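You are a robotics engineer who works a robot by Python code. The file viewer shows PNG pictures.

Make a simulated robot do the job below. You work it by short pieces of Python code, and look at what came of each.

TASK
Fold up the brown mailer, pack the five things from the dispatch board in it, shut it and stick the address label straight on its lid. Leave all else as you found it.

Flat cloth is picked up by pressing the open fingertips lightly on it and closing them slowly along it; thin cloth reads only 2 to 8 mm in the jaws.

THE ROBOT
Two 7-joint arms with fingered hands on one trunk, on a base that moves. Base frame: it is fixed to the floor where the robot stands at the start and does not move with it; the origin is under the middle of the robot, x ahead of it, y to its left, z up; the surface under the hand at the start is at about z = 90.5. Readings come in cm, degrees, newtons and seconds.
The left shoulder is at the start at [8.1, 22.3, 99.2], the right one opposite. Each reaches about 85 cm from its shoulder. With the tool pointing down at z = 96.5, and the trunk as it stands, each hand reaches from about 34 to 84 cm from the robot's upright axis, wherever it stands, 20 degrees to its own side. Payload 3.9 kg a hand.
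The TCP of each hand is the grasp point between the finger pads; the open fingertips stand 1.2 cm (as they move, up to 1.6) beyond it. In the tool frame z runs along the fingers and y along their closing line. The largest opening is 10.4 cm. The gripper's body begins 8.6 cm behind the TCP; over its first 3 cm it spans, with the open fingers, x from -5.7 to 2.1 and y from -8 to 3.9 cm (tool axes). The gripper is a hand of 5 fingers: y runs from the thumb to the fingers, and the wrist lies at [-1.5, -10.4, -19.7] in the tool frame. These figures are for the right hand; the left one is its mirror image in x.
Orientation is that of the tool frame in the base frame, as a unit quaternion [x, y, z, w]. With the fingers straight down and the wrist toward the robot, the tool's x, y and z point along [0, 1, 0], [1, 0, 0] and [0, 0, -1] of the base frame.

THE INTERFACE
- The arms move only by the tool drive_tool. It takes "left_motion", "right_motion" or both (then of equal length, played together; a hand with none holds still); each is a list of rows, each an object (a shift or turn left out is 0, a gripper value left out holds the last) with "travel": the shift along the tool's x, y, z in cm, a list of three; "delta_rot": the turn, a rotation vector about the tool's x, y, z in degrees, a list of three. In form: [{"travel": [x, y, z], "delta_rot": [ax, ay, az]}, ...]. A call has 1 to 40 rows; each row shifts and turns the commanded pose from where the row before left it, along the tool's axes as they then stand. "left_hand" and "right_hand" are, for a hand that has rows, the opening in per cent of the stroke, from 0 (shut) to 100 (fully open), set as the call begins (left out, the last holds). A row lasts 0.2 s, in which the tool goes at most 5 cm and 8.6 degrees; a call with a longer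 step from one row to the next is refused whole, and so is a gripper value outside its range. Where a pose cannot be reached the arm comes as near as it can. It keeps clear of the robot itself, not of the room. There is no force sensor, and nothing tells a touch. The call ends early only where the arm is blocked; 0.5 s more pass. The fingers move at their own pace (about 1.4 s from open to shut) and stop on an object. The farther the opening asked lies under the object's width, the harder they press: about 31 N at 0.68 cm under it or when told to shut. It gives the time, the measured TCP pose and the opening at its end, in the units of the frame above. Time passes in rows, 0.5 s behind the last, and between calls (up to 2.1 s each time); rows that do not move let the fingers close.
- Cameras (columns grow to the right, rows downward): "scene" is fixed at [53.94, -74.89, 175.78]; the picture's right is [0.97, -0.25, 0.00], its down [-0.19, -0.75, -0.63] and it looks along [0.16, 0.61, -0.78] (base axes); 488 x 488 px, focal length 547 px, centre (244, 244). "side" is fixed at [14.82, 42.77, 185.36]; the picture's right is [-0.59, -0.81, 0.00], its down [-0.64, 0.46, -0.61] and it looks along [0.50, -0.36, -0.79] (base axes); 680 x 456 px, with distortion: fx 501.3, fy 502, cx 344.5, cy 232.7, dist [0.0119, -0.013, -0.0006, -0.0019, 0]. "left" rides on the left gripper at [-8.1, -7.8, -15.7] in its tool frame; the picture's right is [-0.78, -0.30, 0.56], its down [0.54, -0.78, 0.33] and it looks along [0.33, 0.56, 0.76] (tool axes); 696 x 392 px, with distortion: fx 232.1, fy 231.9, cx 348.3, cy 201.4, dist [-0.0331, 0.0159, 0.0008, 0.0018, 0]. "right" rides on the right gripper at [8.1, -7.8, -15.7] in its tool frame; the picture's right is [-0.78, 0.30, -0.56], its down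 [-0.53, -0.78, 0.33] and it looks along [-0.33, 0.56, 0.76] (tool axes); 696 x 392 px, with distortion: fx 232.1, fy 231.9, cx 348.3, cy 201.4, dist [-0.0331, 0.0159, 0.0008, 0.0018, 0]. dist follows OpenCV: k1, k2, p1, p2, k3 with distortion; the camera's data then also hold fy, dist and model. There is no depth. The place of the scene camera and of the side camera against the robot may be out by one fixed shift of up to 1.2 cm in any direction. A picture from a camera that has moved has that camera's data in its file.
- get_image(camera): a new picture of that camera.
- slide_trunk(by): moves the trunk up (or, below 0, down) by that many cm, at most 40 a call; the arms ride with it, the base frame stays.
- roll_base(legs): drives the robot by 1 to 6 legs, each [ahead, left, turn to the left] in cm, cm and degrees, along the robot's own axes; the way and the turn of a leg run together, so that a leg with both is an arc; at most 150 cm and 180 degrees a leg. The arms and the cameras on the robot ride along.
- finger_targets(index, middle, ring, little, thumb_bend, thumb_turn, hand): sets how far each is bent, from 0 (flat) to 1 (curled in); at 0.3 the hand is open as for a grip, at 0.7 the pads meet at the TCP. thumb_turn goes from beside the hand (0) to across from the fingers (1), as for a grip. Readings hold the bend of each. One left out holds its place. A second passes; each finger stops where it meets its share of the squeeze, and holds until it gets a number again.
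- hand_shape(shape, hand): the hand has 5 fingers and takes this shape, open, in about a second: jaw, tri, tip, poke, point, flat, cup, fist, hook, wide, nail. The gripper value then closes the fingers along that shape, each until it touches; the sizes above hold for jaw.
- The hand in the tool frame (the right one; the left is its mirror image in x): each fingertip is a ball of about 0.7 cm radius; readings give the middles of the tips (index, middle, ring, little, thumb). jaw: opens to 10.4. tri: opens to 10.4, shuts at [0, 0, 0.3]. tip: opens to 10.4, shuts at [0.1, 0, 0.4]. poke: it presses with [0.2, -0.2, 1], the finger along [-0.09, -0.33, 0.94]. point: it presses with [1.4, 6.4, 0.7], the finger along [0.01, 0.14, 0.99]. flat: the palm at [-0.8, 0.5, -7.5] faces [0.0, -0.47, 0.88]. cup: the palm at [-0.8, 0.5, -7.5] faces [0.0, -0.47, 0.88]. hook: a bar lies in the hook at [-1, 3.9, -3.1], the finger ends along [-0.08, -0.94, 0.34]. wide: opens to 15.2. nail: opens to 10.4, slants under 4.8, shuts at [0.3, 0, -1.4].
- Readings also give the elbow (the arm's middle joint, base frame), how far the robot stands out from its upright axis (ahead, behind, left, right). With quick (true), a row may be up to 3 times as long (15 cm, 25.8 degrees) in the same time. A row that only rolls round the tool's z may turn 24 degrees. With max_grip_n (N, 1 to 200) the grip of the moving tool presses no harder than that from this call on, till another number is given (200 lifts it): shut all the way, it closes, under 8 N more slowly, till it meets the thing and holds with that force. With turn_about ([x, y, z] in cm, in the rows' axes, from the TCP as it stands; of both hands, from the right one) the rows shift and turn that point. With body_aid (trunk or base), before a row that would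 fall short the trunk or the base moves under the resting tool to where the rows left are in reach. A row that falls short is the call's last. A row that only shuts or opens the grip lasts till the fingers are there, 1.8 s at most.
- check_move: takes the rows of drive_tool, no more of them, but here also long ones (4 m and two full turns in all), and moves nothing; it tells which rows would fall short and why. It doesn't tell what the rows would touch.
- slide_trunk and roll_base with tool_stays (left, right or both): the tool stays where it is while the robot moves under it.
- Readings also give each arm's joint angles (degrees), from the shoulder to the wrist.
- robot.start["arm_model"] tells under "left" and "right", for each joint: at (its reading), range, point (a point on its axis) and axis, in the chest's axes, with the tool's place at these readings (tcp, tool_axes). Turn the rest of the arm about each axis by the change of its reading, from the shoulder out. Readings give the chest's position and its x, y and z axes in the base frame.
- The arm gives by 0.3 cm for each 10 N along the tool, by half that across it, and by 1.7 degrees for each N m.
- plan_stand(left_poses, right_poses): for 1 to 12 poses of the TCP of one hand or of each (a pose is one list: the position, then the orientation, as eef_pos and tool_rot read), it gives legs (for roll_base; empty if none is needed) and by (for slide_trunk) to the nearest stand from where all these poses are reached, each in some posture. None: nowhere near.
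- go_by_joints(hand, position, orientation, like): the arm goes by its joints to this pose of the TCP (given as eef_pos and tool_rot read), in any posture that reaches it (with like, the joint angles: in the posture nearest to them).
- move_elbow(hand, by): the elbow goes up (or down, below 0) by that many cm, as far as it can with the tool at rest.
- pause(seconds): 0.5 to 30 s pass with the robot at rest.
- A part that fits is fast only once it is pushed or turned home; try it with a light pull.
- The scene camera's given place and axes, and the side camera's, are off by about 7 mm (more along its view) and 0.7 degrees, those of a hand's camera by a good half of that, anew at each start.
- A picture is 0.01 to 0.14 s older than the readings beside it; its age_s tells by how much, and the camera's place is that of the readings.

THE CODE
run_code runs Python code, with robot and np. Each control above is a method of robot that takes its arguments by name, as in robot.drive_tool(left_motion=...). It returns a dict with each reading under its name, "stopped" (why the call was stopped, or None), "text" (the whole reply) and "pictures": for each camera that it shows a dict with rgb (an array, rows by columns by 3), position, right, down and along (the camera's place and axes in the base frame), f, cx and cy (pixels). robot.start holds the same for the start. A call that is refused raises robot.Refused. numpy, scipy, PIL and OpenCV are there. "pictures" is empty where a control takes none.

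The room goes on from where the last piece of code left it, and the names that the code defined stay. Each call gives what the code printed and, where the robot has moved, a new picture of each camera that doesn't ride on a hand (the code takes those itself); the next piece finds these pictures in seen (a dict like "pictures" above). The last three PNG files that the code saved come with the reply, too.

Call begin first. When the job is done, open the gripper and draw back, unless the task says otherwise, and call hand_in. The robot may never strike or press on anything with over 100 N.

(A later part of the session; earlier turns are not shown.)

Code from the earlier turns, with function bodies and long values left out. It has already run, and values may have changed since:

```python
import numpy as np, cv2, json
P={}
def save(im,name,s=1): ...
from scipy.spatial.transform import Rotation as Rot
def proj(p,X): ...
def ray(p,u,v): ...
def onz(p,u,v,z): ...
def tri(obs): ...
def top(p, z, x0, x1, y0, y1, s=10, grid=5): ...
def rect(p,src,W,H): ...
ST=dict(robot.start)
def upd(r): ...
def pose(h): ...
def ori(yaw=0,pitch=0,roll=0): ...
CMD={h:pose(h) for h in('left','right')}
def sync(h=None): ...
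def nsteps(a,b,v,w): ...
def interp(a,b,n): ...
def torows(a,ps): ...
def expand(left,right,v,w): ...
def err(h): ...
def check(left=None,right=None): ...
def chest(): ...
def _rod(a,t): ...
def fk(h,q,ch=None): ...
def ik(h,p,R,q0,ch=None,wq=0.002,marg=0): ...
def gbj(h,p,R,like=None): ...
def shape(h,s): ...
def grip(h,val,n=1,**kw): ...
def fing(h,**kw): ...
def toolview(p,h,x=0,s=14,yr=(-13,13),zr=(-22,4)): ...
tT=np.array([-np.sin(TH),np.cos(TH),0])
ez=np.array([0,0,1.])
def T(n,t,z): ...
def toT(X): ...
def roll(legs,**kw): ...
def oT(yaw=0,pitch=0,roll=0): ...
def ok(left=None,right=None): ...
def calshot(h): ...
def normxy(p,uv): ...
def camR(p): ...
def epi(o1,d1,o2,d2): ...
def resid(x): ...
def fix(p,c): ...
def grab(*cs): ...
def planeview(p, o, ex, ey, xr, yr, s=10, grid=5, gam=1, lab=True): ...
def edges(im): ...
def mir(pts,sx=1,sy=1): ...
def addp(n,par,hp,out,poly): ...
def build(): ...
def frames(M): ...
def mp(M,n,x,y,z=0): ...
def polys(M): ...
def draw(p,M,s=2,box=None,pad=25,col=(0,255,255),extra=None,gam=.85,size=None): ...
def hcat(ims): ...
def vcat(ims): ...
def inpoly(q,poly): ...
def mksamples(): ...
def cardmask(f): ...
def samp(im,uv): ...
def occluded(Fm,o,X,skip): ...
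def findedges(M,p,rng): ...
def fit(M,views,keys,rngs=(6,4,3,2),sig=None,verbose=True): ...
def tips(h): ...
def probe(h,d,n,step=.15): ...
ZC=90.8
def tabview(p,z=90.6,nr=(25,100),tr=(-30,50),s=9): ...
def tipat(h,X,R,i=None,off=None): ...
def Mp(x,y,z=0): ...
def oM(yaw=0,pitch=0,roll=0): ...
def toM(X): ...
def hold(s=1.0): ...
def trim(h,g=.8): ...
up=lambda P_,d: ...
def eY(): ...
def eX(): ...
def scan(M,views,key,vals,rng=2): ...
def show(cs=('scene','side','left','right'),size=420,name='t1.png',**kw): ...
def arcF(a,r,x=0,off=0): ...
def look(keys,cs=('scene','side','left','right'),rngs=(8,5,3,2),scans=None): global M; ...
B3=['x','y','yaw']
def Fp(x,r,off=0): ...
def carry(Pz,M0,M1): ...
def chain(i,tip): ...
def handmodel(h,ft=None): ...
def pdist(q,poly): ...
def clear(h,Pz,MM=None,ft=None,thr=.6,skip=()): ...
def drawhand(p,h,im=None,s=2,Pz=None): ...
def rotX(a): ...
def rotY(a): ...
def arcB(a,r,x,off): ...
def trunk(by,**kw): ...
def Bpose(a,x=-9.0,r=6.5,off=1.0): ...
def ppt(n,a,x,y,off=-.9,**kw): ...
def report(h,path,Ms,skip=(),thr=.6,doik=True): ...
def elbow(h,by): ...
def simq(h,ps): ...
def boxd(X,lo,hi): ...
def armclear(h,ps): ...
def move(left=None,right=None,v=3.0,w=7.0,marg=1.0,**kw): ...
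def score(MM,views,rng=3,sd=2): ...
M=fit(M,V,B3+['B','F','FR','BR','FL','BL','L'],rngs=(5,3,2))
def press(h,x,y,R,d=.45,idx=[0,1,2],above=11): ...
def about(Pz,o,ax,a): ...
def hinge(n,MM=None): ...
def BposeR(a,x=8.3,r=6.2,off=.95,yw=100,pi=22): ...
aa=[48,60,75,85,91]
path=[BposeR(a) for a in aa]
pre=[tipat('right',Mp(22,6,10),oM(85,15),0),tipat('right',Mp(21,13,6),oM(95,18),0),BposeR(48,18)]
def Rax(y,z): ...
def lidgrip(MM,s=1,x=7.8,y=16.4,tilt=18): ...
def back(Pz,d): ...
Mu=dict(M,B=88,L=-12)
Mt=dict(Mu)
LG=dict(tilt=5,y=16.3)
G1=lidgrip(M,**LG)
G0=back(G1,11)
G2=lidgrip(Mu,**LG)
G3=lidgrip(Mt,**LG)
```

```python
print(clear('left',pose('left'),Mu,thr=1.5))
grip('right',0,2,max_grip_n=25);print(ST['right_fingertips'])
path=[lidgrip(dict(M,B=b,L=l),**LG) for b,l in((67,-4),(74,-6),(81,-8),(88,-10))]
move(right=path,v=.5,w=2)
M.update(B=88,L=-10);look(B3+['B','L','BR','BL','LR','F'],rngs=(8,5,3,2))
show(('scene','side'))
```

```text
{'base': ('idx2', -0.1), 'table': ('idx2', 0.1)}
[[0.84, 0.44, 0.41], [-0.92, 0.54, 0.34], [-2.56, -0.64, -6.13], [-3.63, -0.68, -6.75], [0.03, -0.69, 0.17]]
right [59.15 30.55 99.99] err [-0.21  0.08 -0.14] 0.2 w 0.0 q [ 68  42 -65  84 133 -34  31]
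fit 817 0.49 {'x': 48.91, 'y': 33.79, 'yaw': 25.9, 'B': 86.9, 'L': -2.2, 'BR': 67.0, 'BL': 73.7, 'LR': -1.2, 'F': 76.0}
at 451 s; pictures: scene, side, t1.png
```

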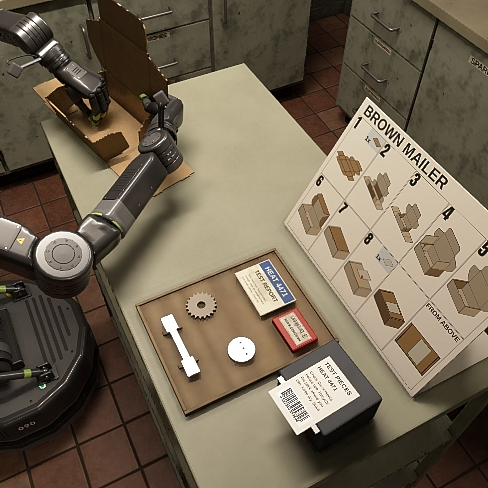

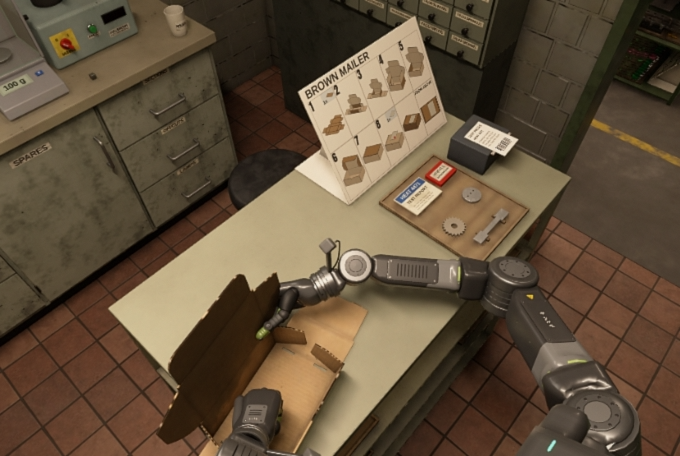

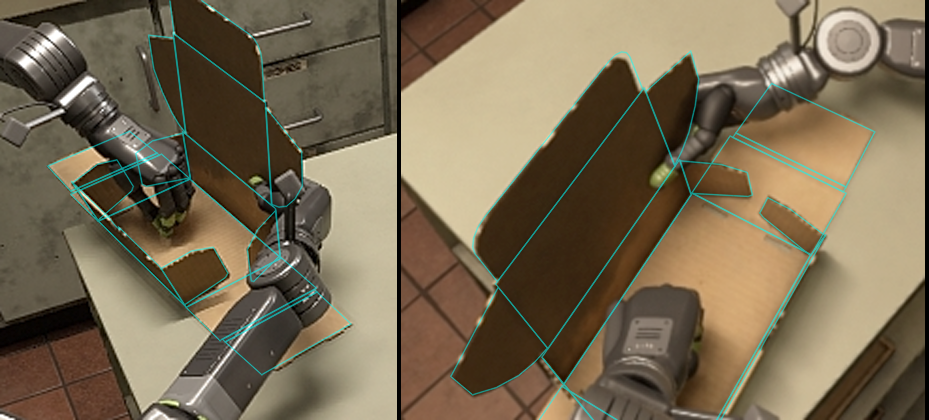

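```python
move(left=up(CMD['left'],3),v=1,quiet=True)
move(left=(CMD['left'][0]+ez*13-eX()*6-eY()*2,None),v=2,quiet=True)
Mt=dict(M);Mt['x'],Mt['y']=T(53,16.3,0)[:2];Mt['yaw']=12.4
G3=carry(CMD['right'],M,Mt)
assert ok(right=G3)
move(right=G3,v=.6,w=1.2)
M=Mt;look(B3+['B','L','F'],rngs=(14,10,6,3,2));print(toT(Mp(0,0)),M['yaw']-12.4)
look(B3+['z','rx','ry','B','L','F','BL','FL','BR','FR'],rngs=(3,2))
show()
```

```text
right [ 57.38  21.68 100.1 ] err [-0.27  0.04 -0.03] 0.4 w 0.0 q [ 64  61 -68 103 131 -18  39]
fit 1179 0.47 {'x': 46.76, 'y': 26.58, 'yaw': 14.8, 'B': 77.3, 'L': -0.3, 'F': 72.6}
[51.37620179 15.92186507 90.8       ] 2.4273516512314757
fit 1192 0.3 {'x': 46.74, 'y': 26.5, 'yaw': 14.9, 'z': 90.84, 'rx': 1.6, 'ry': 0.0, 'B': 76.0, 'L': -1.3, 'F': 75.4, 'BL': 72.2, 'FL': 81.4, 'BR': 67.3, 'FR': 81.3}
at 458 s; pictures: scene, side, t1.png
```

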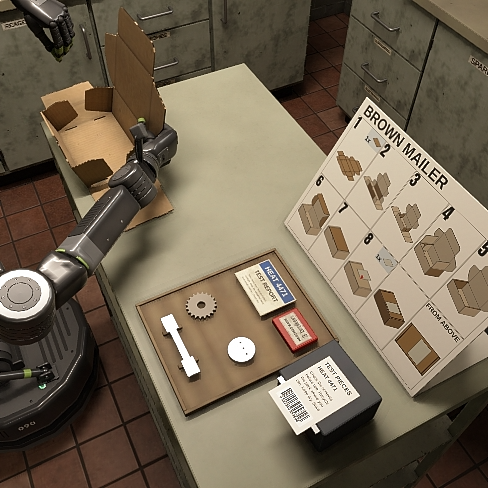

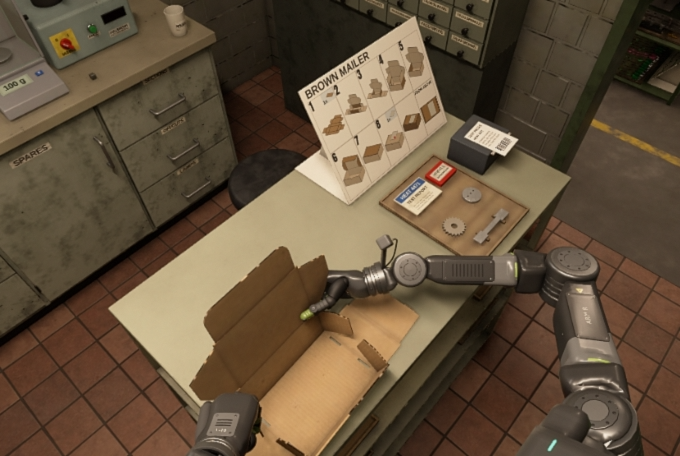

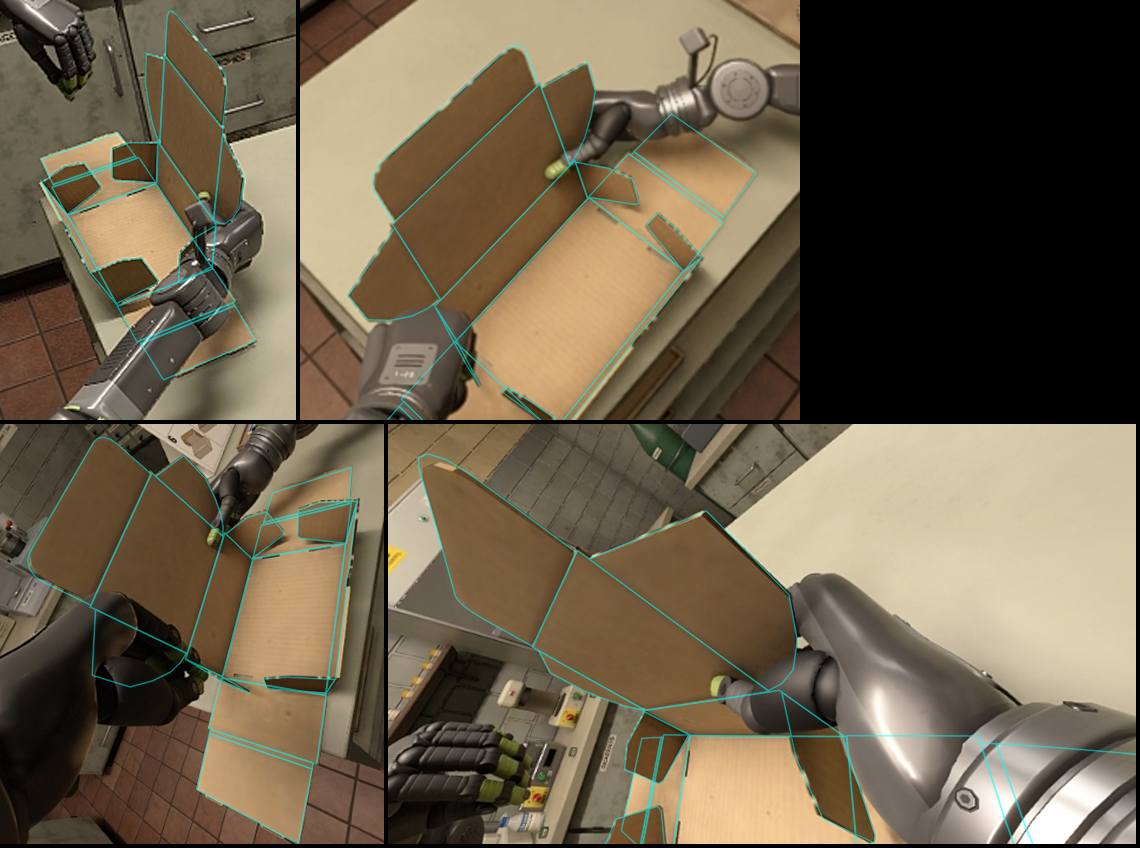

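```python
M['rx']=M['ry']=0;M['z']=ZC
o,ax=hinge('B')
G=up(CMD['right'],-.3)
move(right=[G]+[about(G,o,ax,a) for a in(4,8,12)],v=.4,w=1.5)
move(right=up(CMD['right'],-.2),v=.3)
M['B']=88;look(B3+['z','rx','ry','B','L','F','BL','FL','BR','FR','LT'],rngs=(8,5,3,2))
print(toT(Mp(0,0)),M['yaw']-12.4)
```

```text
right [ 55.81  21.2  100.06] err [ 0.02  0.06 -0.07] 0.2 w 0.0 q [ 47  59 -51 107 135 -17  20]
right [55.77 21.19 99.83] err [-0.02  0.05 -0.1 ] 0.2 w 0.0 q [ 47  59 -50 107 136 -17  19]
fit 1126 0.44 {'x': 46.12, 'y': 26.17, 'yaw': 15.2, 'z': 90.65, 'rx': 0.3, 'ry': 0.0, 'B': 84.7, 'L': 2.0, 'F': 75.8, 'BL': 70.5, 'FL': 79.6, 'BR': 68.7, 'FR': 82.7, 'LT': -0.8}
[50.66315373 15.65918378 90.64551032] 2.813555695750834
at 461 s; pictures: scene, side
```

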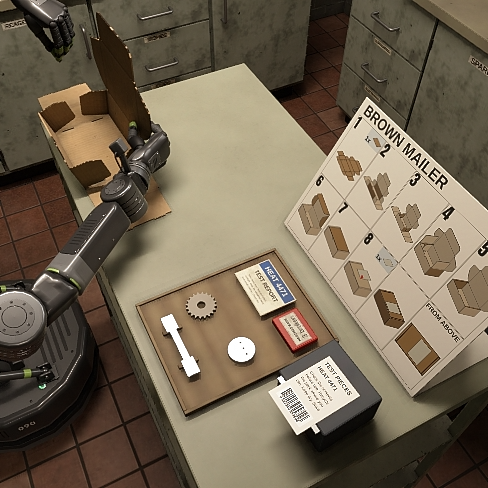

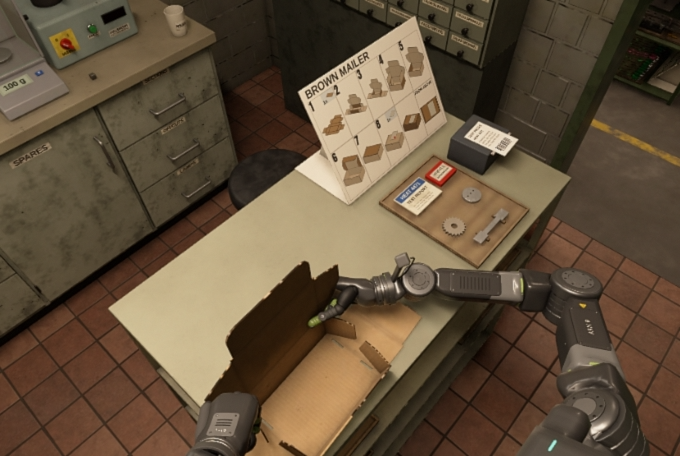

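```python
M['rx']=M['ry']=0;M['z']=ZC
print(toT(ST['right_elbow']))
elbow('right',5)
probe('right',[0,0,-1],2,.18)
shape('left','point');fing('left',index=0.0);hold(.7)
look(B3+['B','L','F','BL','FL','SL','IL'],rngs=(4,3,2))
def arcS(s,a,r,y=0,off=.95):
    a=np.radians(a);return Mp(s*(10.7+r*np.cos(a)+off*np.sin(a)),y,r*np.sin(a)-off*np.cos(a))
aa=[0,10,20,35,50,65,80,92]
def Spose(a): return tipat('left',arcS(-1,a,np.interp(a,[0,20,50],[7.6,7.0,6.3]),-1.5),oM(-85,np.interp(a,[0,50,92],[45,38,25])),0)
pre=[tipat('left',Mp(-28.5,-1.5,8),oM(-80,35),0),tipat('left',Mp(-28,-1.5,-3),oM(-85,45),0),tipat('left',Mp(-18.6,-1.5,-3),oM(-85,45),0)]
path=[Spose(a) for a in aa]
report('left',pre+path,[M]*3+[dict(M,SL=a) for a in aa],thr=.8)
print(ok(left=pre+path))
```

```text
[ 23.89245313 -28.80244926  99.42      ]
right elbow None [ 25.1 -29.5 102.8] [ 57.  62. -65. 106. 162. -13.  -4.] (array([-0.07,  0.05, -0.06]), 0.2)
[55.79 21.14 99.75] [-0.22 -0.09 -0.16] 0.2 tips z [100.39  98.87  97.53  96.49  99.67] [ 0.47  0.42  0.39  0.35 -0.74  0.22]
[55.79 21.14 99.57] [0.07 0.06 0.13] 0.2 tips z [100.5   98.39  97.63  96.59  99.78] [ 0.47  0.42  0.28  0.38 -0.74  0.22]
fit 1098 0.36 {'x': 45.48, 'y': 25.95, 'yaw': 15.4, 'B': 80.4, 'L': 2.6, 'F': 76.8, 'BL': 70.6, 'FL': 79.6, 'SL': 2.5, 'IL': -3.9}
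[ 53  85 -58 102 159 -60 -91] 0.0 {}
[  30   68  -46   84  159  -70 -108] 0.0 {}
[ 27  59 -40  95 147 -57 -98] 0.0 {'IL': ('idx0', -0.1)}
[ 24  58 -33  97 142 -58 -92] 0.0 {'SL': ('idx2', 0.1), 'PL': ('idx2', -0.1), 'IL': ('ring0', -1.1)}
[ 22  57 -28 100 137 -59 -86] 0.0 {'SL': ('idx2', 0.1), 'PL': ('idx2', -0.1), 'IL': ('idx1', -0.9), 'table': ('idx2', 0.8)}
[ 22  56 -25 102 133 -60 -80] 0.0 {'SL': ('idx2', 0.0), 'PL': ('idx2', -0.0), 'IL': ('idx0', -0.5)}
[ 24  55 -23 105 128 -60 -73] 0.0 {'SL': ('idx2', 0.1), 'PL': ('idx2', 0.2), 'IL': ('idx2', 0.3)}
[ 26  55 -23 108 124 -60 -66] 0.0 {'SL': ('idx2', 0.1), 'PL': ('idx2', 0.4), 'IL': ('idx2', 0.6)}
[ 31  55 -25 111 118 -60 -57] 0.0 {'SL': ('idx2', 0.1), 'PL': ('idx2', 0.5)}
[ 37  54 -28 113 112 -62 -49] 0.0 {'FL': ('idx2', 0.3), 'SL': ('idx2', 0.1), 'PL': ('idx2', 0.6)}
[ 42  52 -31 115 107 -64 -42] 0.0 {'FL': ('idx2', -0.3), 'SL': ('idx2', 0.1), 'PL': ('idx2', 0.6)}
True
at 467 s; pictures: scene, side
```

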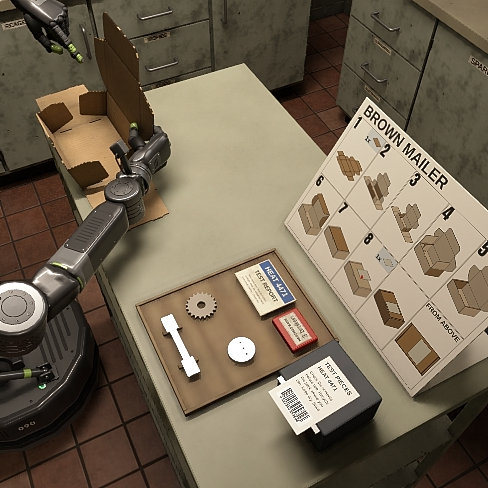

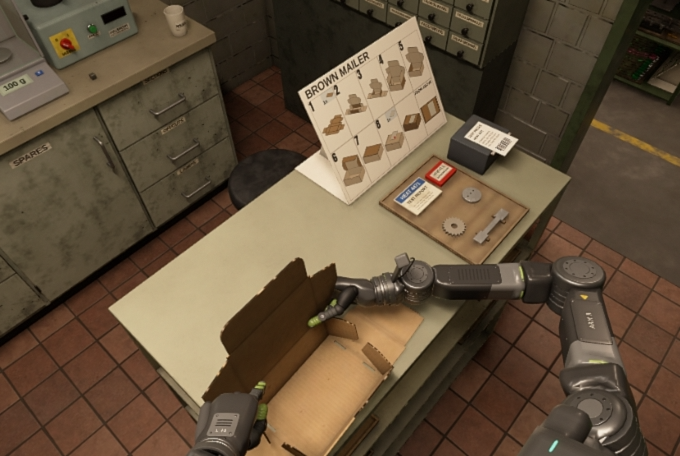

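```python
G=CMD['right']
move(right=[up(G,.55),(G[0]+eY()*3.5+ez*.55,G[1])],v=.5)
M['x']+=3*eY()[0];M['y']+=3*eY()[1]
look(B3+['B','L'],rngs=(12,8,5,3));print(toT(Mp(0,0)),M['yaw']-12.4,toM(tips('right'))[[0,1,4]].round(2))
move(right=up(CMD['right'],-1.0),v=.3)
look(B3+['B','L'],rngs=(5,3));print(toM(tips('right'))[[0,1,4]].round(2))
dy=8.7*np.cos(np.radians(M['B']))-.2
move(right=(CMD['right'][0]-eY()*dy,None),v=.3)
M['B']=87;look(B3+['B','L'],rngs=(8,5,3));print(toM(tips('right'))[[0,1,4]].round(2))
hold(4);look(B3+['B','L','F'],rngs=(5,3));print(toT(Mp(0,0)),M['yaw']-12.4)
```

```text
right [ 58.96  22.27 100.  ] err [-0.2   0.2  -0.12] 0.3 w 0.0 q [ 55  56 -58  99 143 -18  13]
fit 1152 0.52 {'x': 48.82, 'y': 26.32, 'yaw': 20.6, 'B': 82.3, 'L': 7.2}
[53.33379311 15.22368246 90.8       ] 8.198261745761792 [[ 6.9   8.56 10.09]
 [ 7.15  8.55  8.28]
 [ 6.95  7.45  9.15]]
right [58.99 22.19 99.7 ] err [-0.17  0.12  0.58] 0.6 w 0.0 q [ 53  55 -56  98 144 -18  11]
fit 1152 0.51 {'x': 48.9, 'y': 26.36, 'yaw': 20.5, 'B': 83.0, 'L': 6.3}
[[7.11 8.46 9.76]
 [7.22 8.5  7.99]
 [7.02 7.39 8.85]]
right [58.28 21.89 99.77] err [-0.08  0.12  0.65] 0.7 w 0.0 q [ 50  56 -52 100 138 -18  15]
fit 1148 0.57 {'x': 48.97, 'y': 26.38, 'yaw': 20.5, 'B': 87.5, 'L': 5.6}
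[[7.14 7.6  9.83]
 [7.26 7.64 8.06]
 [7.19 6.47 8.9 ]]
fit 1150 0.51 {'x': 48.97, 'y': 26.36, 'yaw': 20.5, 'B': 88.1, 'L': 4.7, 'F': 76.9}
[53.49328375 15.23271941 90.8       ] 8.06674801914801
at 476 s; pictures: scene, side
```

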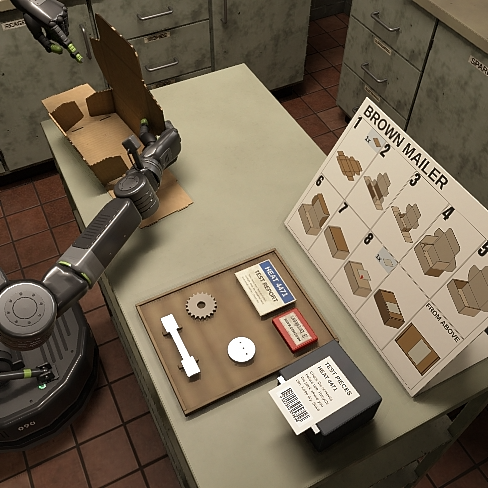

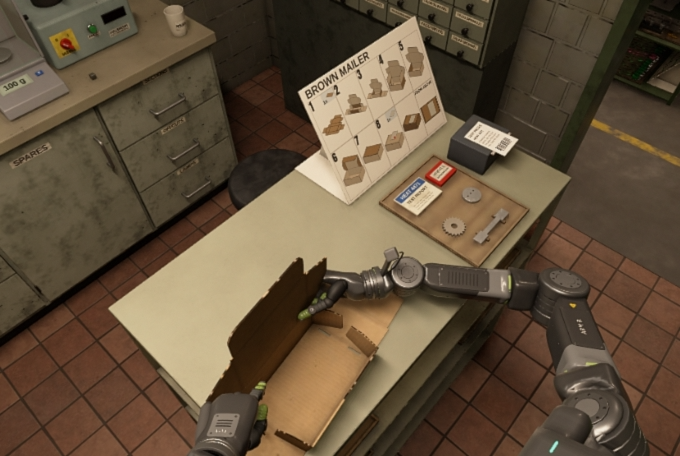

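```python
o=pose('right')[0]
move(right=about(CMD['right'],CMD['right'][0],eX(),-9),v=.3,w=1.5)
look(B3+['B','L','F','BL','FL','SL','IL'],rngs=(6,4,3,2))
aa=[0,10,20,35,50,65,80,90]
def Spose(a): return tipat('left',arcS(-1,a,np.interp(a,[0,10,25,50],[8.2,8.0,6.8,6.3]),0),oM(-88,np.interp(a,[0,20,50,92],[54,46,36,25])),0)
pre=[tipat('left',Mp(-28.5,0,8),oM(-85,35),0),tipat('left',Mp(-28.5,0,-3),oM(-88,52),0),tipat('left',Mp(-19.2,0,-3),oM(-88,54),0)]
path=[Spose(a) for a in aa]
report('left',pre+path,[M]*3+[dict(M,SL=a,FL=90,BL=90) for a in aa],thr=.5)
assert ok(left=pre+path)
move(left=pre[0]);trim('left')
move(left=pre[1:],v=2)
move(left=path[:5],v=.5,w=3)
M['SL']=50;M['IL']=0;look(B3+['B','L','F','BL','FL','SL','IL','ry'],rngs=(10,6,4,3,2))
show()
```

```text
right [58.28 21.89 99.77] err [-0.08  0.12  0.65] 0.7 w 0.0 q [ 62  59 -65 101 135 -18  31]
fit 1118 0.49 {'x': 48.9, 'y': 26.39, 'yaw': 20.5, 'B': 91.0, 'L': -0.2, 'F': 76.4, 'BL': 73.2, 'FL': 79.7, 'SL': 3.7, 'IL': -6.0}
[ 22  44  11  98 113 -91 -57] 0.0 {}
[ 17  33   8  76 119 -94 -86] 0.0 {}
[ 16  25   2  84 115 -84 -83] 0.0 {}
[ 17  26   1  87 115 -82 -80] 0.0 {'SL': ('idx2', 0.4), 'PL': ('idx2', 0.1), 'IL': ('idx1', -0.9)}
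[ 18  29   0  92 114 -81 -75] 0.0 {'SL': ('idx2', 0.3), 'PL': ('idx2', 0.1), 'IL': ('idx0', -1.0)}
[ 19  32  -2  96 111 -78 -70] 0.0 {'SL': ('idx2', 0.1), 'PL': ('idx2', 0.1), 'IL': ('idx0', -0.3)}
[ 22  34  -5 100 108 -77 -63] 0.0 {'SL': ('idx2', 0.1), 'PL': ('idx2', 0.2), 'IL': ('idx2', 0.3)}
[ 27  37  -8 103 105 -76 -56] 0.0 {'SL': ('idx2', 0.1), 'PL': ('idx2', 0.4)}
[ 31  38 -12 106 102 -75 -50] 0.0 {'SL': ('idx2', 0.1)}
[ 36  39 -16 107  99 -76 -44] 0.0 {'SL': ('idx2', 0.1)}
[ 40  39 -20 108  97 -76 -40] 0.0 {'SL': ('idx2', 0.1)}
left [37.66 58.38 94.46] err [ 0.39 -0.18 -0.05] 0.4 w 3.22 q [ 36  76 -34  98 148 -62 -81]
left [41.15 48.35 81.84] err [-0.32 -0.01 -0.07] 0.4 w 3.22 q [ 20  44 -23  85 139 -68 -96]
left [41.97 46.39 90.51] err [-0.19  0.02 -0.12] 0.3 w 2.95 q [ 35  55 -32 104 124 -57 -65]
fit 1057 0.48 {'x': 48.33, 'y': 25.87, 'yaw': 21.7, 'B': 85.3, 'L': 0.1, 'F': 76.0, 'BL': 80.0, 'FL': 79.4, 'SL': 42.0, 'IL': 4.4, 'ry': 0.4}
at 488 s; pictures: scene, side, t1.png
```

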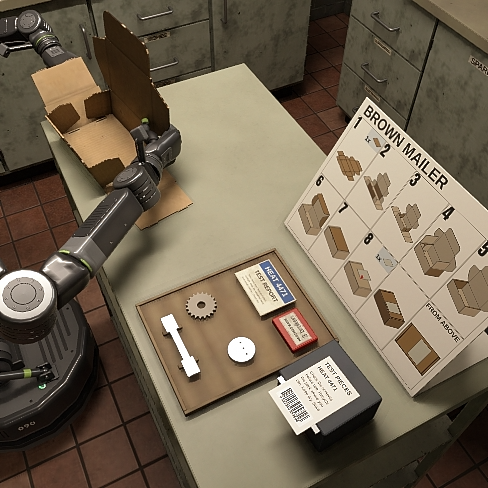

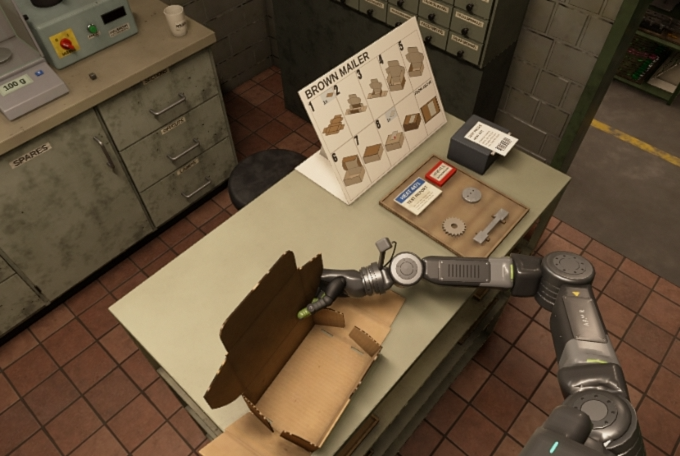

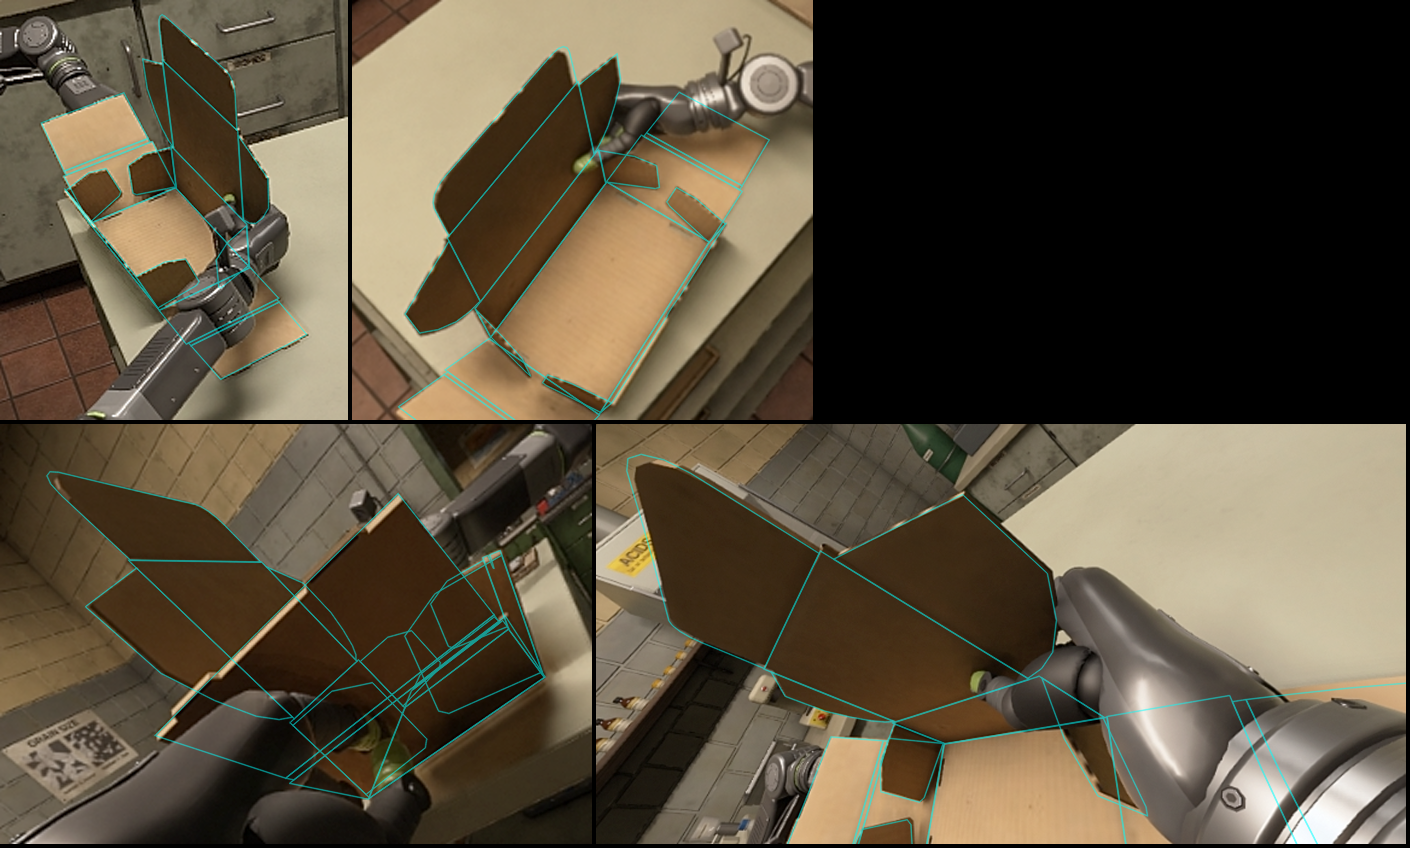

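```python
M['ry']=0
move(right=up(CMD['right'],-.25),v=.3)
for aa in([55,65,75],[85,93]):
    move(left=[Spose(a) for a in aa],v=.4,w=3)
    M['SL']=aa[-1]-3;M['FL']=M['BL']=86;look(B3+['B','L','F','BL','FL','SL','IL','ry'],rngs=(10,6,4,3,2))
print(toM(tips('left')).round(1),ST['left_bend'])
show()
```

```text
right [58.25 21.9  99.48] err [-0.11  0.13  0.61] 0.7 w 0.0 q [ 61  59 -64 101 135 -18  30]
left [41.91 43.76 93.34] err [-0.16  0.07 -0.07] 0.4 w 4.08 q [ 45  56 -39 111 114 -54 -49]
fit 992 0.48 {'x': 47.42, 'y': 24.82, 'yaw': 27.0, 'B': 83.3, 'L': -2.8, 'F': 76.2, 'BL': 84.8, 'FL': 86.6, 'SL': 81.0, 'IL': -5.6, 'ry': -0.4}
left [39.47 41.5  92.66] err [-0.12  0.17  0.23] 0.7 w 4.96 q [ 45  60 -42 122 101 -47 -33]
fit 951 0.47 {'x': 47.19, 'y': 24.38, 'yaw': 29.0, 'B': 82.3, 'L': -3.2, 'F': 76.5, 'BL': 102.3, 'FL': 82.9, 'SL': 95.1, 'IL': -25.7, 'ry': -0.3}
[[-11.1   0.    8.1]
 [-21.8   2.6   6.8]
 [-22.3   4.1   7.1]
 [-22.4   5.3   7.4]
 [-17.1  -0.3   5.8]] [0.01, 1.0, 1.0, 1.0, 0.99, 0.87]
at 494 s; pictures: scene, side, t1.png
```

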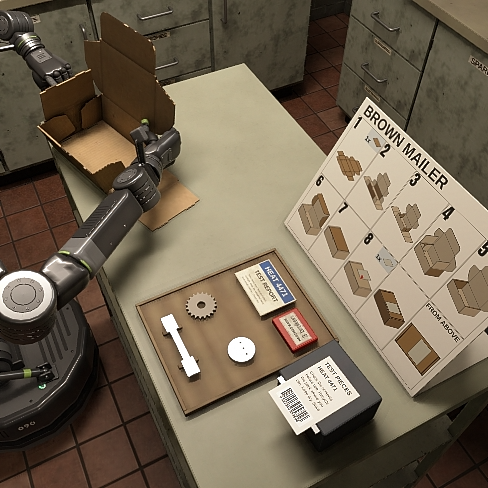

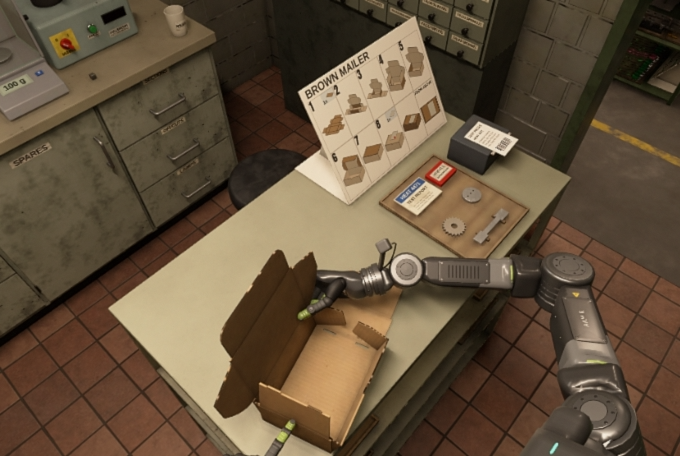

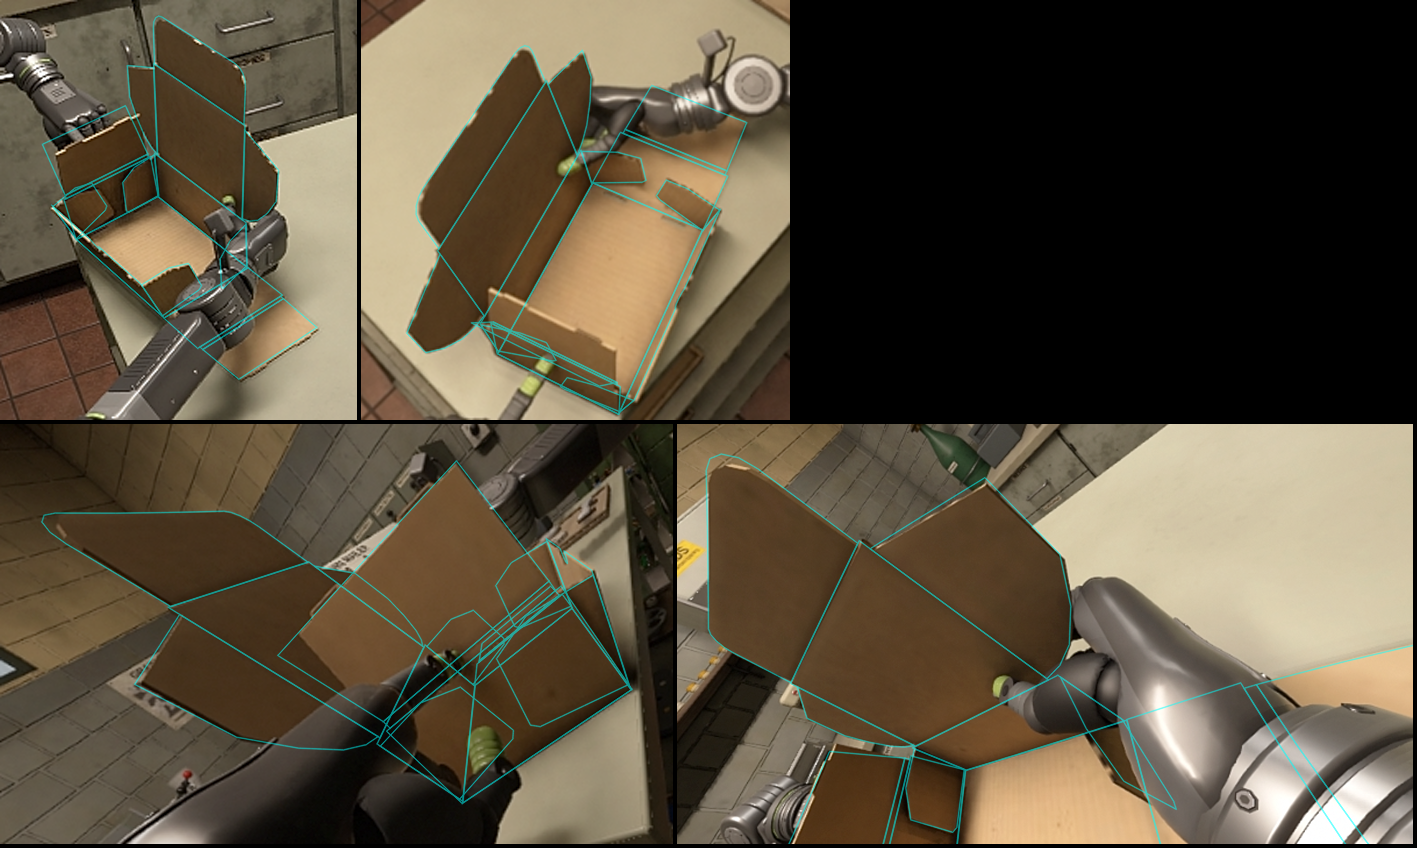

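```python
M['IL']=12;M['ry']=0
M=fit(M,[P[c] for c in P],B3+['SL','IL','BL','FL'],rngs=(8,5,3,2))
move(left=(CMD['left'][0]-eX()*3.5-ez*1,None),v=.3)
move(left=(CMD['left'][0]-eX()*6,None),v=1.5)
M['IL']=0
look(B3+['B','L','F','BL','FL','SL','IL'],scans={'SL':np.arange(45,96,4)})
print(toT(Mp(0,0)),M['yaw']-12.4,toM(tips('right'))[[0,1,4]].round(2))
show(('scene','side'))
```

```text
fit 993 0.49 {'x': 47.15, 'y': 24.45, 'yaw': 29.0, 'SL': 90.0, 'IL': 13.3, 'BL': 103.4, 'FL': 83.7}
left [37.67 44.57 91.49] err [-0.22  0.18  0.06] 0.1 w 5.1 q [ 39  66 -38 122 108 -46 -41]
left [34.9  49.62 91.42] err [-0.08 -0.02 -0.01] 0.2 w 5.15 q [ 28  77 -30 121 124 -46 -57]
fit 1047 0.48 {'x': 47.18, 'y': 24.38, 'yaw': 29.0, 'B': 82.2, 'L': -1.7, 'F': 75.1, 'BL': 83.0, 'FL': 80.4, 'SL': 60.2, 'IL': 1.5}
[51.31344848 13.67933928 90.8       ] 16.595593730256653 [[7.15 8.98 9.36]
 [7.27 8.78 7.52]
 [6.95 7.8  8.65]]
at 499 s; pictures: scene, side, t1.png
```

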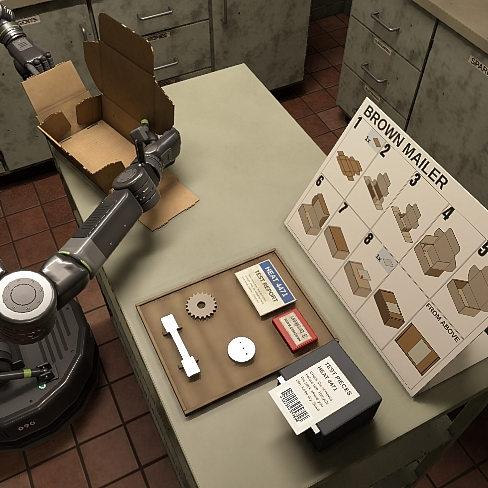

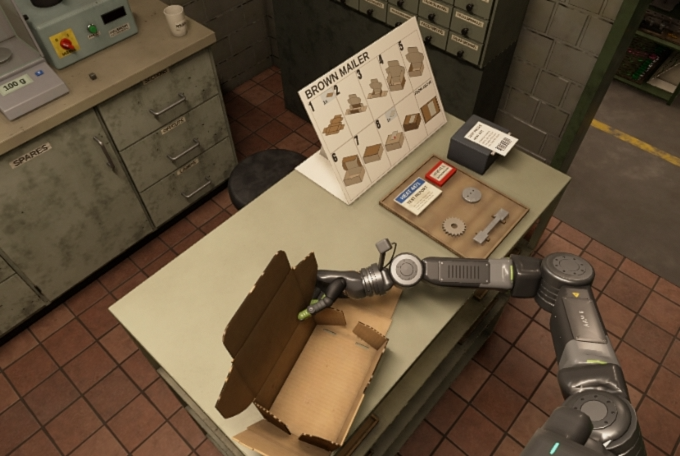

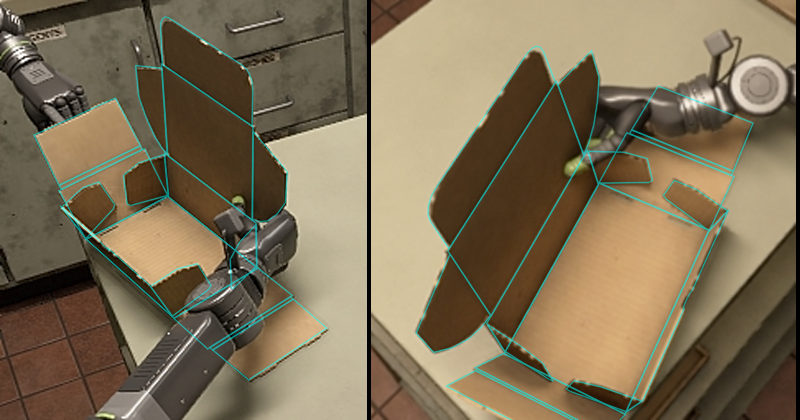

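```python
def Fpose(a,x=-6.5,yw=-62): return tipat('left',arcF(a,6.2,x,.95),oM(yw,18),0)
pre=[tipat('left',Mp(-22,-11,9),oM(-80,20),0),tipat('left',Mp(-9,-12.5,6.5),oM(-62,18),0)]
aa=[65,76,85,92]
report('left',pre+[Fpose(a) for a in aa],[M]*2+[dict(M,F=max(a,75)) for a in aa],thr=.8)
assert ok(left=pre+[Fpose(a) for a in aa])
move(left=pre,v=2,quiet=True);trim('left')
move(left=[Fpose(a) for a in aa],v=.3)
M['F']=90;look(B3+['B','L','F','FL','SL'],rngs=(8,5,3,2))
move(left=[Fpose(a) for a in(85,76,68)],v=.12)
look(B3+['B','L','F','FL','SL'],scans={'F':np.arange(70,95,3)},rngs=(4,3,2))
```

```text
[ 50 105 -61 144 135 -27 -59] 3.2 {}
[ 67  46 -74 144  43 -65  49] 9.4 {}
[ 71  43 -84 144  31 -65  59] 6.4 {}
[ 78  45 -88 144  33 -61  61] 5.8 {'F': ('idx2', 0.1)}
[ 85  46 -94 144  33 -57  65] 5.3 {'F': ('idx2', 0.1), 'SL': ('lit0', 0.7), 'PL': ('lit0', 0.6), 'IL': ('palm', 0.4)}
[ 90  47 -98 144  33 -55  67] 4.8 {'F': ('idx2', 0.1), 'SL': ('ring0', 0.0), 'PL': ('lit0', 0.3), 'IL': ('palm', -0.2)}
left hand would fall short: row 1, 2, 3, 4, 5, 6 (row 1: joint 4 at its end (1 is at the shoulder); short by 3.8 cm and 3.0 degrees; the last pose is in reach with the trunk moved by 10.0 cm; with body_aid the robot looks for a place from which the rows are in reach)
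Traceback (most recent call last):
  File "code70", line 6, in <module>
    assert ok(left=pre+[Fpose(a) for a in aa])
           ~~^^^^^^^^^^^^^^^^^^^^^^^^^^^^^^^^^
AssertionError
at 499 s; pictures: scene, side
```

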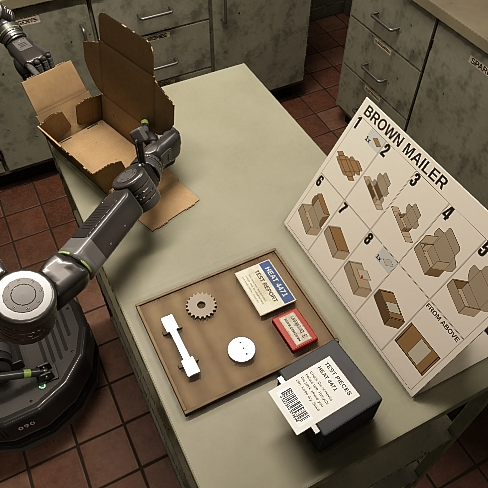

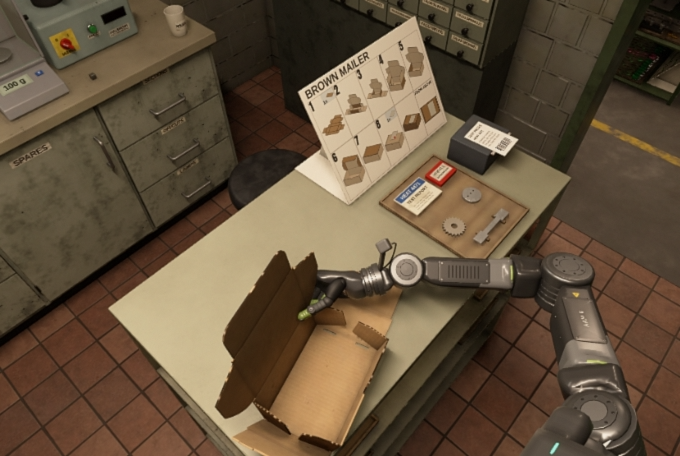

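```python
move(left=(CMD['left'][0]+ez*10-eX()*3,None),quiet=True)
roll([[-6,-6,0]],tool_stays='right')
move(right=up(CMD['right'],-.3),v=.3)
look(B3+['B','L','F','BL','FL','SL','IL'],rngs=(6,4,3,2))
def Fpose(a,x=-6.5,yw=-50): return tipat('left',arcF(a,6.2,x,.95),oM(yw,14),0)
pre=[tipat('left',Mp(-20,-13,14),oM(-70,16),0),tipat('left',Mp(-9,-12.5,6.5),oM(-50,14),0)]
report('left',pre+[Fpose(a) for a in aa],[M]*2+[dict(M,F=max(a,75)) for a in aa],thr=.8)
print(ok(left=pre+[Fpose(a) for a in aa]),toT(ST['right_elbow']))
```

```text
None [-1.26, 15.12, 12.5]
right [58.44 22.03 99.48] err [ 0.04 -0.03  0.35] 0.2 w 0.0 q [ 69  45 -70  88 129 -18  35]
fit 1084 0.48 {'x': 47.21, 'y': 24.38, 'yaw': 28.7, 'B': 80.2, 'L': -0.3, 'F': 73.9, 'BL': 80.9, 'FL': 79.7, 'SL': 57.6, 'IL': 1.8}
[ 49 111 -41 144 129 -32 -32] 1.8 {}
[ 59  50 -56 144  49 -78  48] 7.6 {}
[ 61  47 -65 144  39 -77  53] 4.8 {}
[ 69  50 -72 144  41 -73  57] 4.1 {'F': ('idx2', 0.1)}
[ 76  52 -78 144  41 -69  60] 3.5 {'F': ('idx2', 0.1)}
[ 82  54 -84 144  41 -66  63] 2.9 {'F': ('idx2', 0.1)}
left hand would fall short: row 1, 2, 3, 4, 5, 6 (row 1: joint 4 at its end (1 is at the shoulder); short by 1.8 cm and 4.0 degrees; the last pose is in reach with the trunk moved by 10.0 cm; with body_aid the robot looks for a place from which the rows are in reach)
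False [ 27.42052839 -29.14811525 101.63      ]
at 503 s; pictures: scene, side
```

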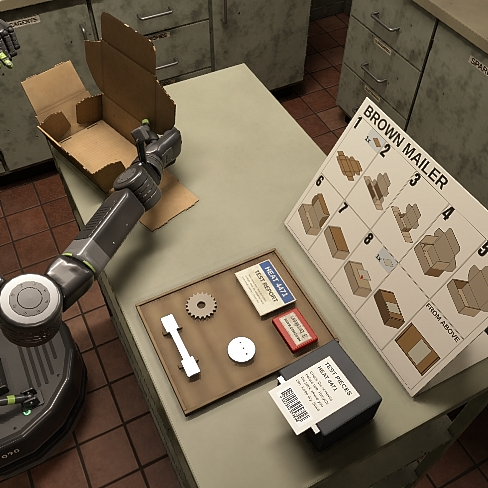

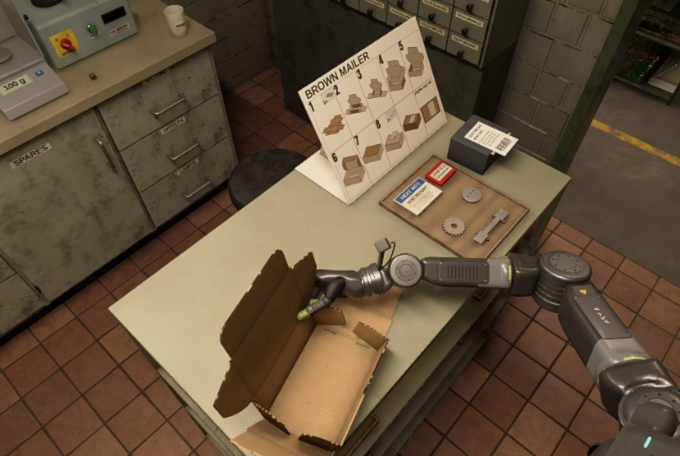

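```python
move(left=(Mp(-16,-12,22),oM(-45,12)))
shape('left','tri');grip('left',40,2);hold(.7)
RG=oM(-3,90-M['F']);G1=(Fp(-3.5,5.0,-.1),RG);G0=back(G1,7)
report('left',[G0,G1],[M,M],thr=.8)
assert ok(left=[up(G0,4),G0,G1])
move(left=[up(G0,4),G0],quiet=True);trim('left')
move(left=G1,v=1.2)
grip('left',0,2,max_grip_n=25)
move(right=up(CMD['right'],.3),quiet=True)
o,ax=hinge('B');G=CMD['right']
move(right=[about(G,o,ax,a) for a in(-6,-12,-18)],v=.4,w=2,rh=40)
look(B3+['B','L','F','SL'],scans={'B':np.arange(55,85,3)})
move(right=back(CMD['right'],12),v=1.5)
look(B3+['B','L','F','SL']);print(toT(Mp(0,0)),M['yaw']-12.4)
```

```text
left [ 28.9   32.61 112.95] err [-0.11 -0.05  0.15] 0.2 w 5.11 q [  97   44  -42  139   83 -100   60]
[ 115    8  -92  124   64 -112  123] 0.0 {}
[ 115    7 -106  124   58 -102  130] 0.0 {'F': ('ring1', 0.4)}
left [38.13 23.4  95.56] err [-0.05 -0.03 -0.02] 0.2 w 4.15 q [ 120    5 -110  125   61  -98  133]
right [60.91 22.98 98.39] err [ 0.25 -0.32 -0.06] 0.2 w 4.23 q [ 85  41 -87  79 128 -27  56]
fit 1065 0.46 {'x': 46.89, 'y': 24.8, 'yaw': 28.4, 'B': 63.4, 'L': -0.9, 'F': 74.6, 'SL': 57.6}
right [ 64.15  11.73 100.43] err [ 0.1  -0.22  0.02] 0.2 w 4.23 q [ 81  49 -77  71 136 -43  43]
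fit 1104 0.38 {'x': 46.79, 'y': 24.96, 'yaw': 29.5, 'B': 62.2, 'L': -0.5, 'F': 75.5, 'SL': 58.0}
[51.0576306  14.33163198 90.8       ] 17.141773083775938
at 522 s; pictures: scene, side
```

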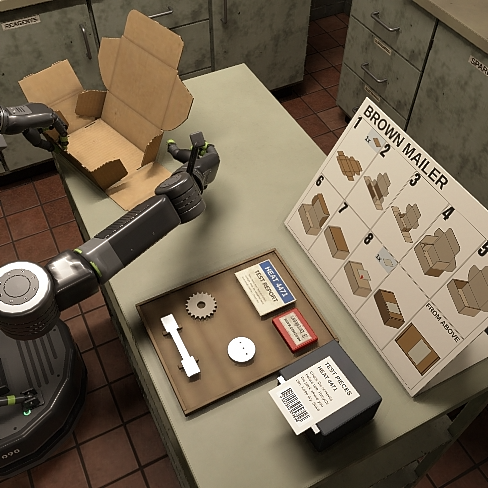

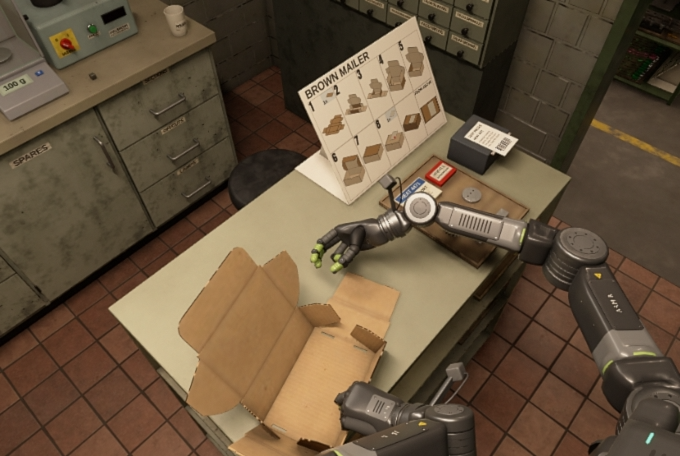

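```python
move(right=(CMD['right'][0]-tT*4+ez*3,None),quiet=True)
Mt=dict(M);Mt['x'],Mt['y']=T(54.5,13,0)[:2];Mt['yaw']=12.4-3
G=carry(CMD['left'],M,Mt)
assert ok(left=G)
move(left=[up(CMD['left'],.15),up(G,.15),up(G,-.1)],v=.6,w=1.5)
M=Mt;look(B3+['B','L','F','SL'],rngs=(12,8,5,3,2));print(toT(Mp(0,0)),M['yaw']-12.4)
o,ax=hinge('F');G=CMD['left'];d=89-M['F']
move(left=[about(G,o,ax,d*k) for k in(.33,.66,1)],v=.3,w=1.5)
M['F']=88;look(B3+['B','L','F','SL','FL','BL','FR','BR'],rngs=(8,5,3,2));print(toT(Mp(0,0)),M['yaw']-12.4)
LG=dict(tilt=4,y=17.0,x=7.8)
G1=lidgrip(M,**LG);G0=back(G1,11)
report('right',[G0,back(G1,4),G1],[M]*3,thr=.8)
print(ok(right=[G0,G1,lidgrip(dict(M,B=89,L=-3),**LG)]))
```

```text
left [41.86 25.71 95.64] err [ 0.03 -0.22  0.16] 0.3 w 0.21 q [ 121   20 -116  128   46  -76  114]
fit 1267 0.46 {'x': 50.55, 'y': 25.29, 'yaw': 16.9, 'B': 59.8, 'L': -1.4, 'F': 76.6, 'SL': 56.0}
[54.80584178 13.84827715 90.8       ] 4.5194122917576305
left [42.69 26.15 95.86] err [-0.12 -0.08  0.22] 0.3 w 0.24 q [ 122   23 -113  119   62  -66  100]
fit 1277 0.47 {'x': 50.5, 'y': 25.26, 'yaw': 16.8, 'B': 59.0, 'L': -1.2, 'F': 86.9, 'SL': 55.8, 'FL': 83.5, 'BL': 78.5, 'FR': 83.4, 'BR': 67.8}
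[54.74794966 13.82307683 90.8       ] 4.361668491874807
[ 79  38 -66  48 135 -60  40] 0.0 {}
[ 76  36 -64  59 128 -51  49] 0.0 {}
[ 75  34 -64  63 122 -47  55] 0.0 {'B': ('ring1', 0.3), 'BR': ('ring1', 0.4), 'LR': ('ring2', -0.4)}
True
at 528 s; pictures: scene, side
```

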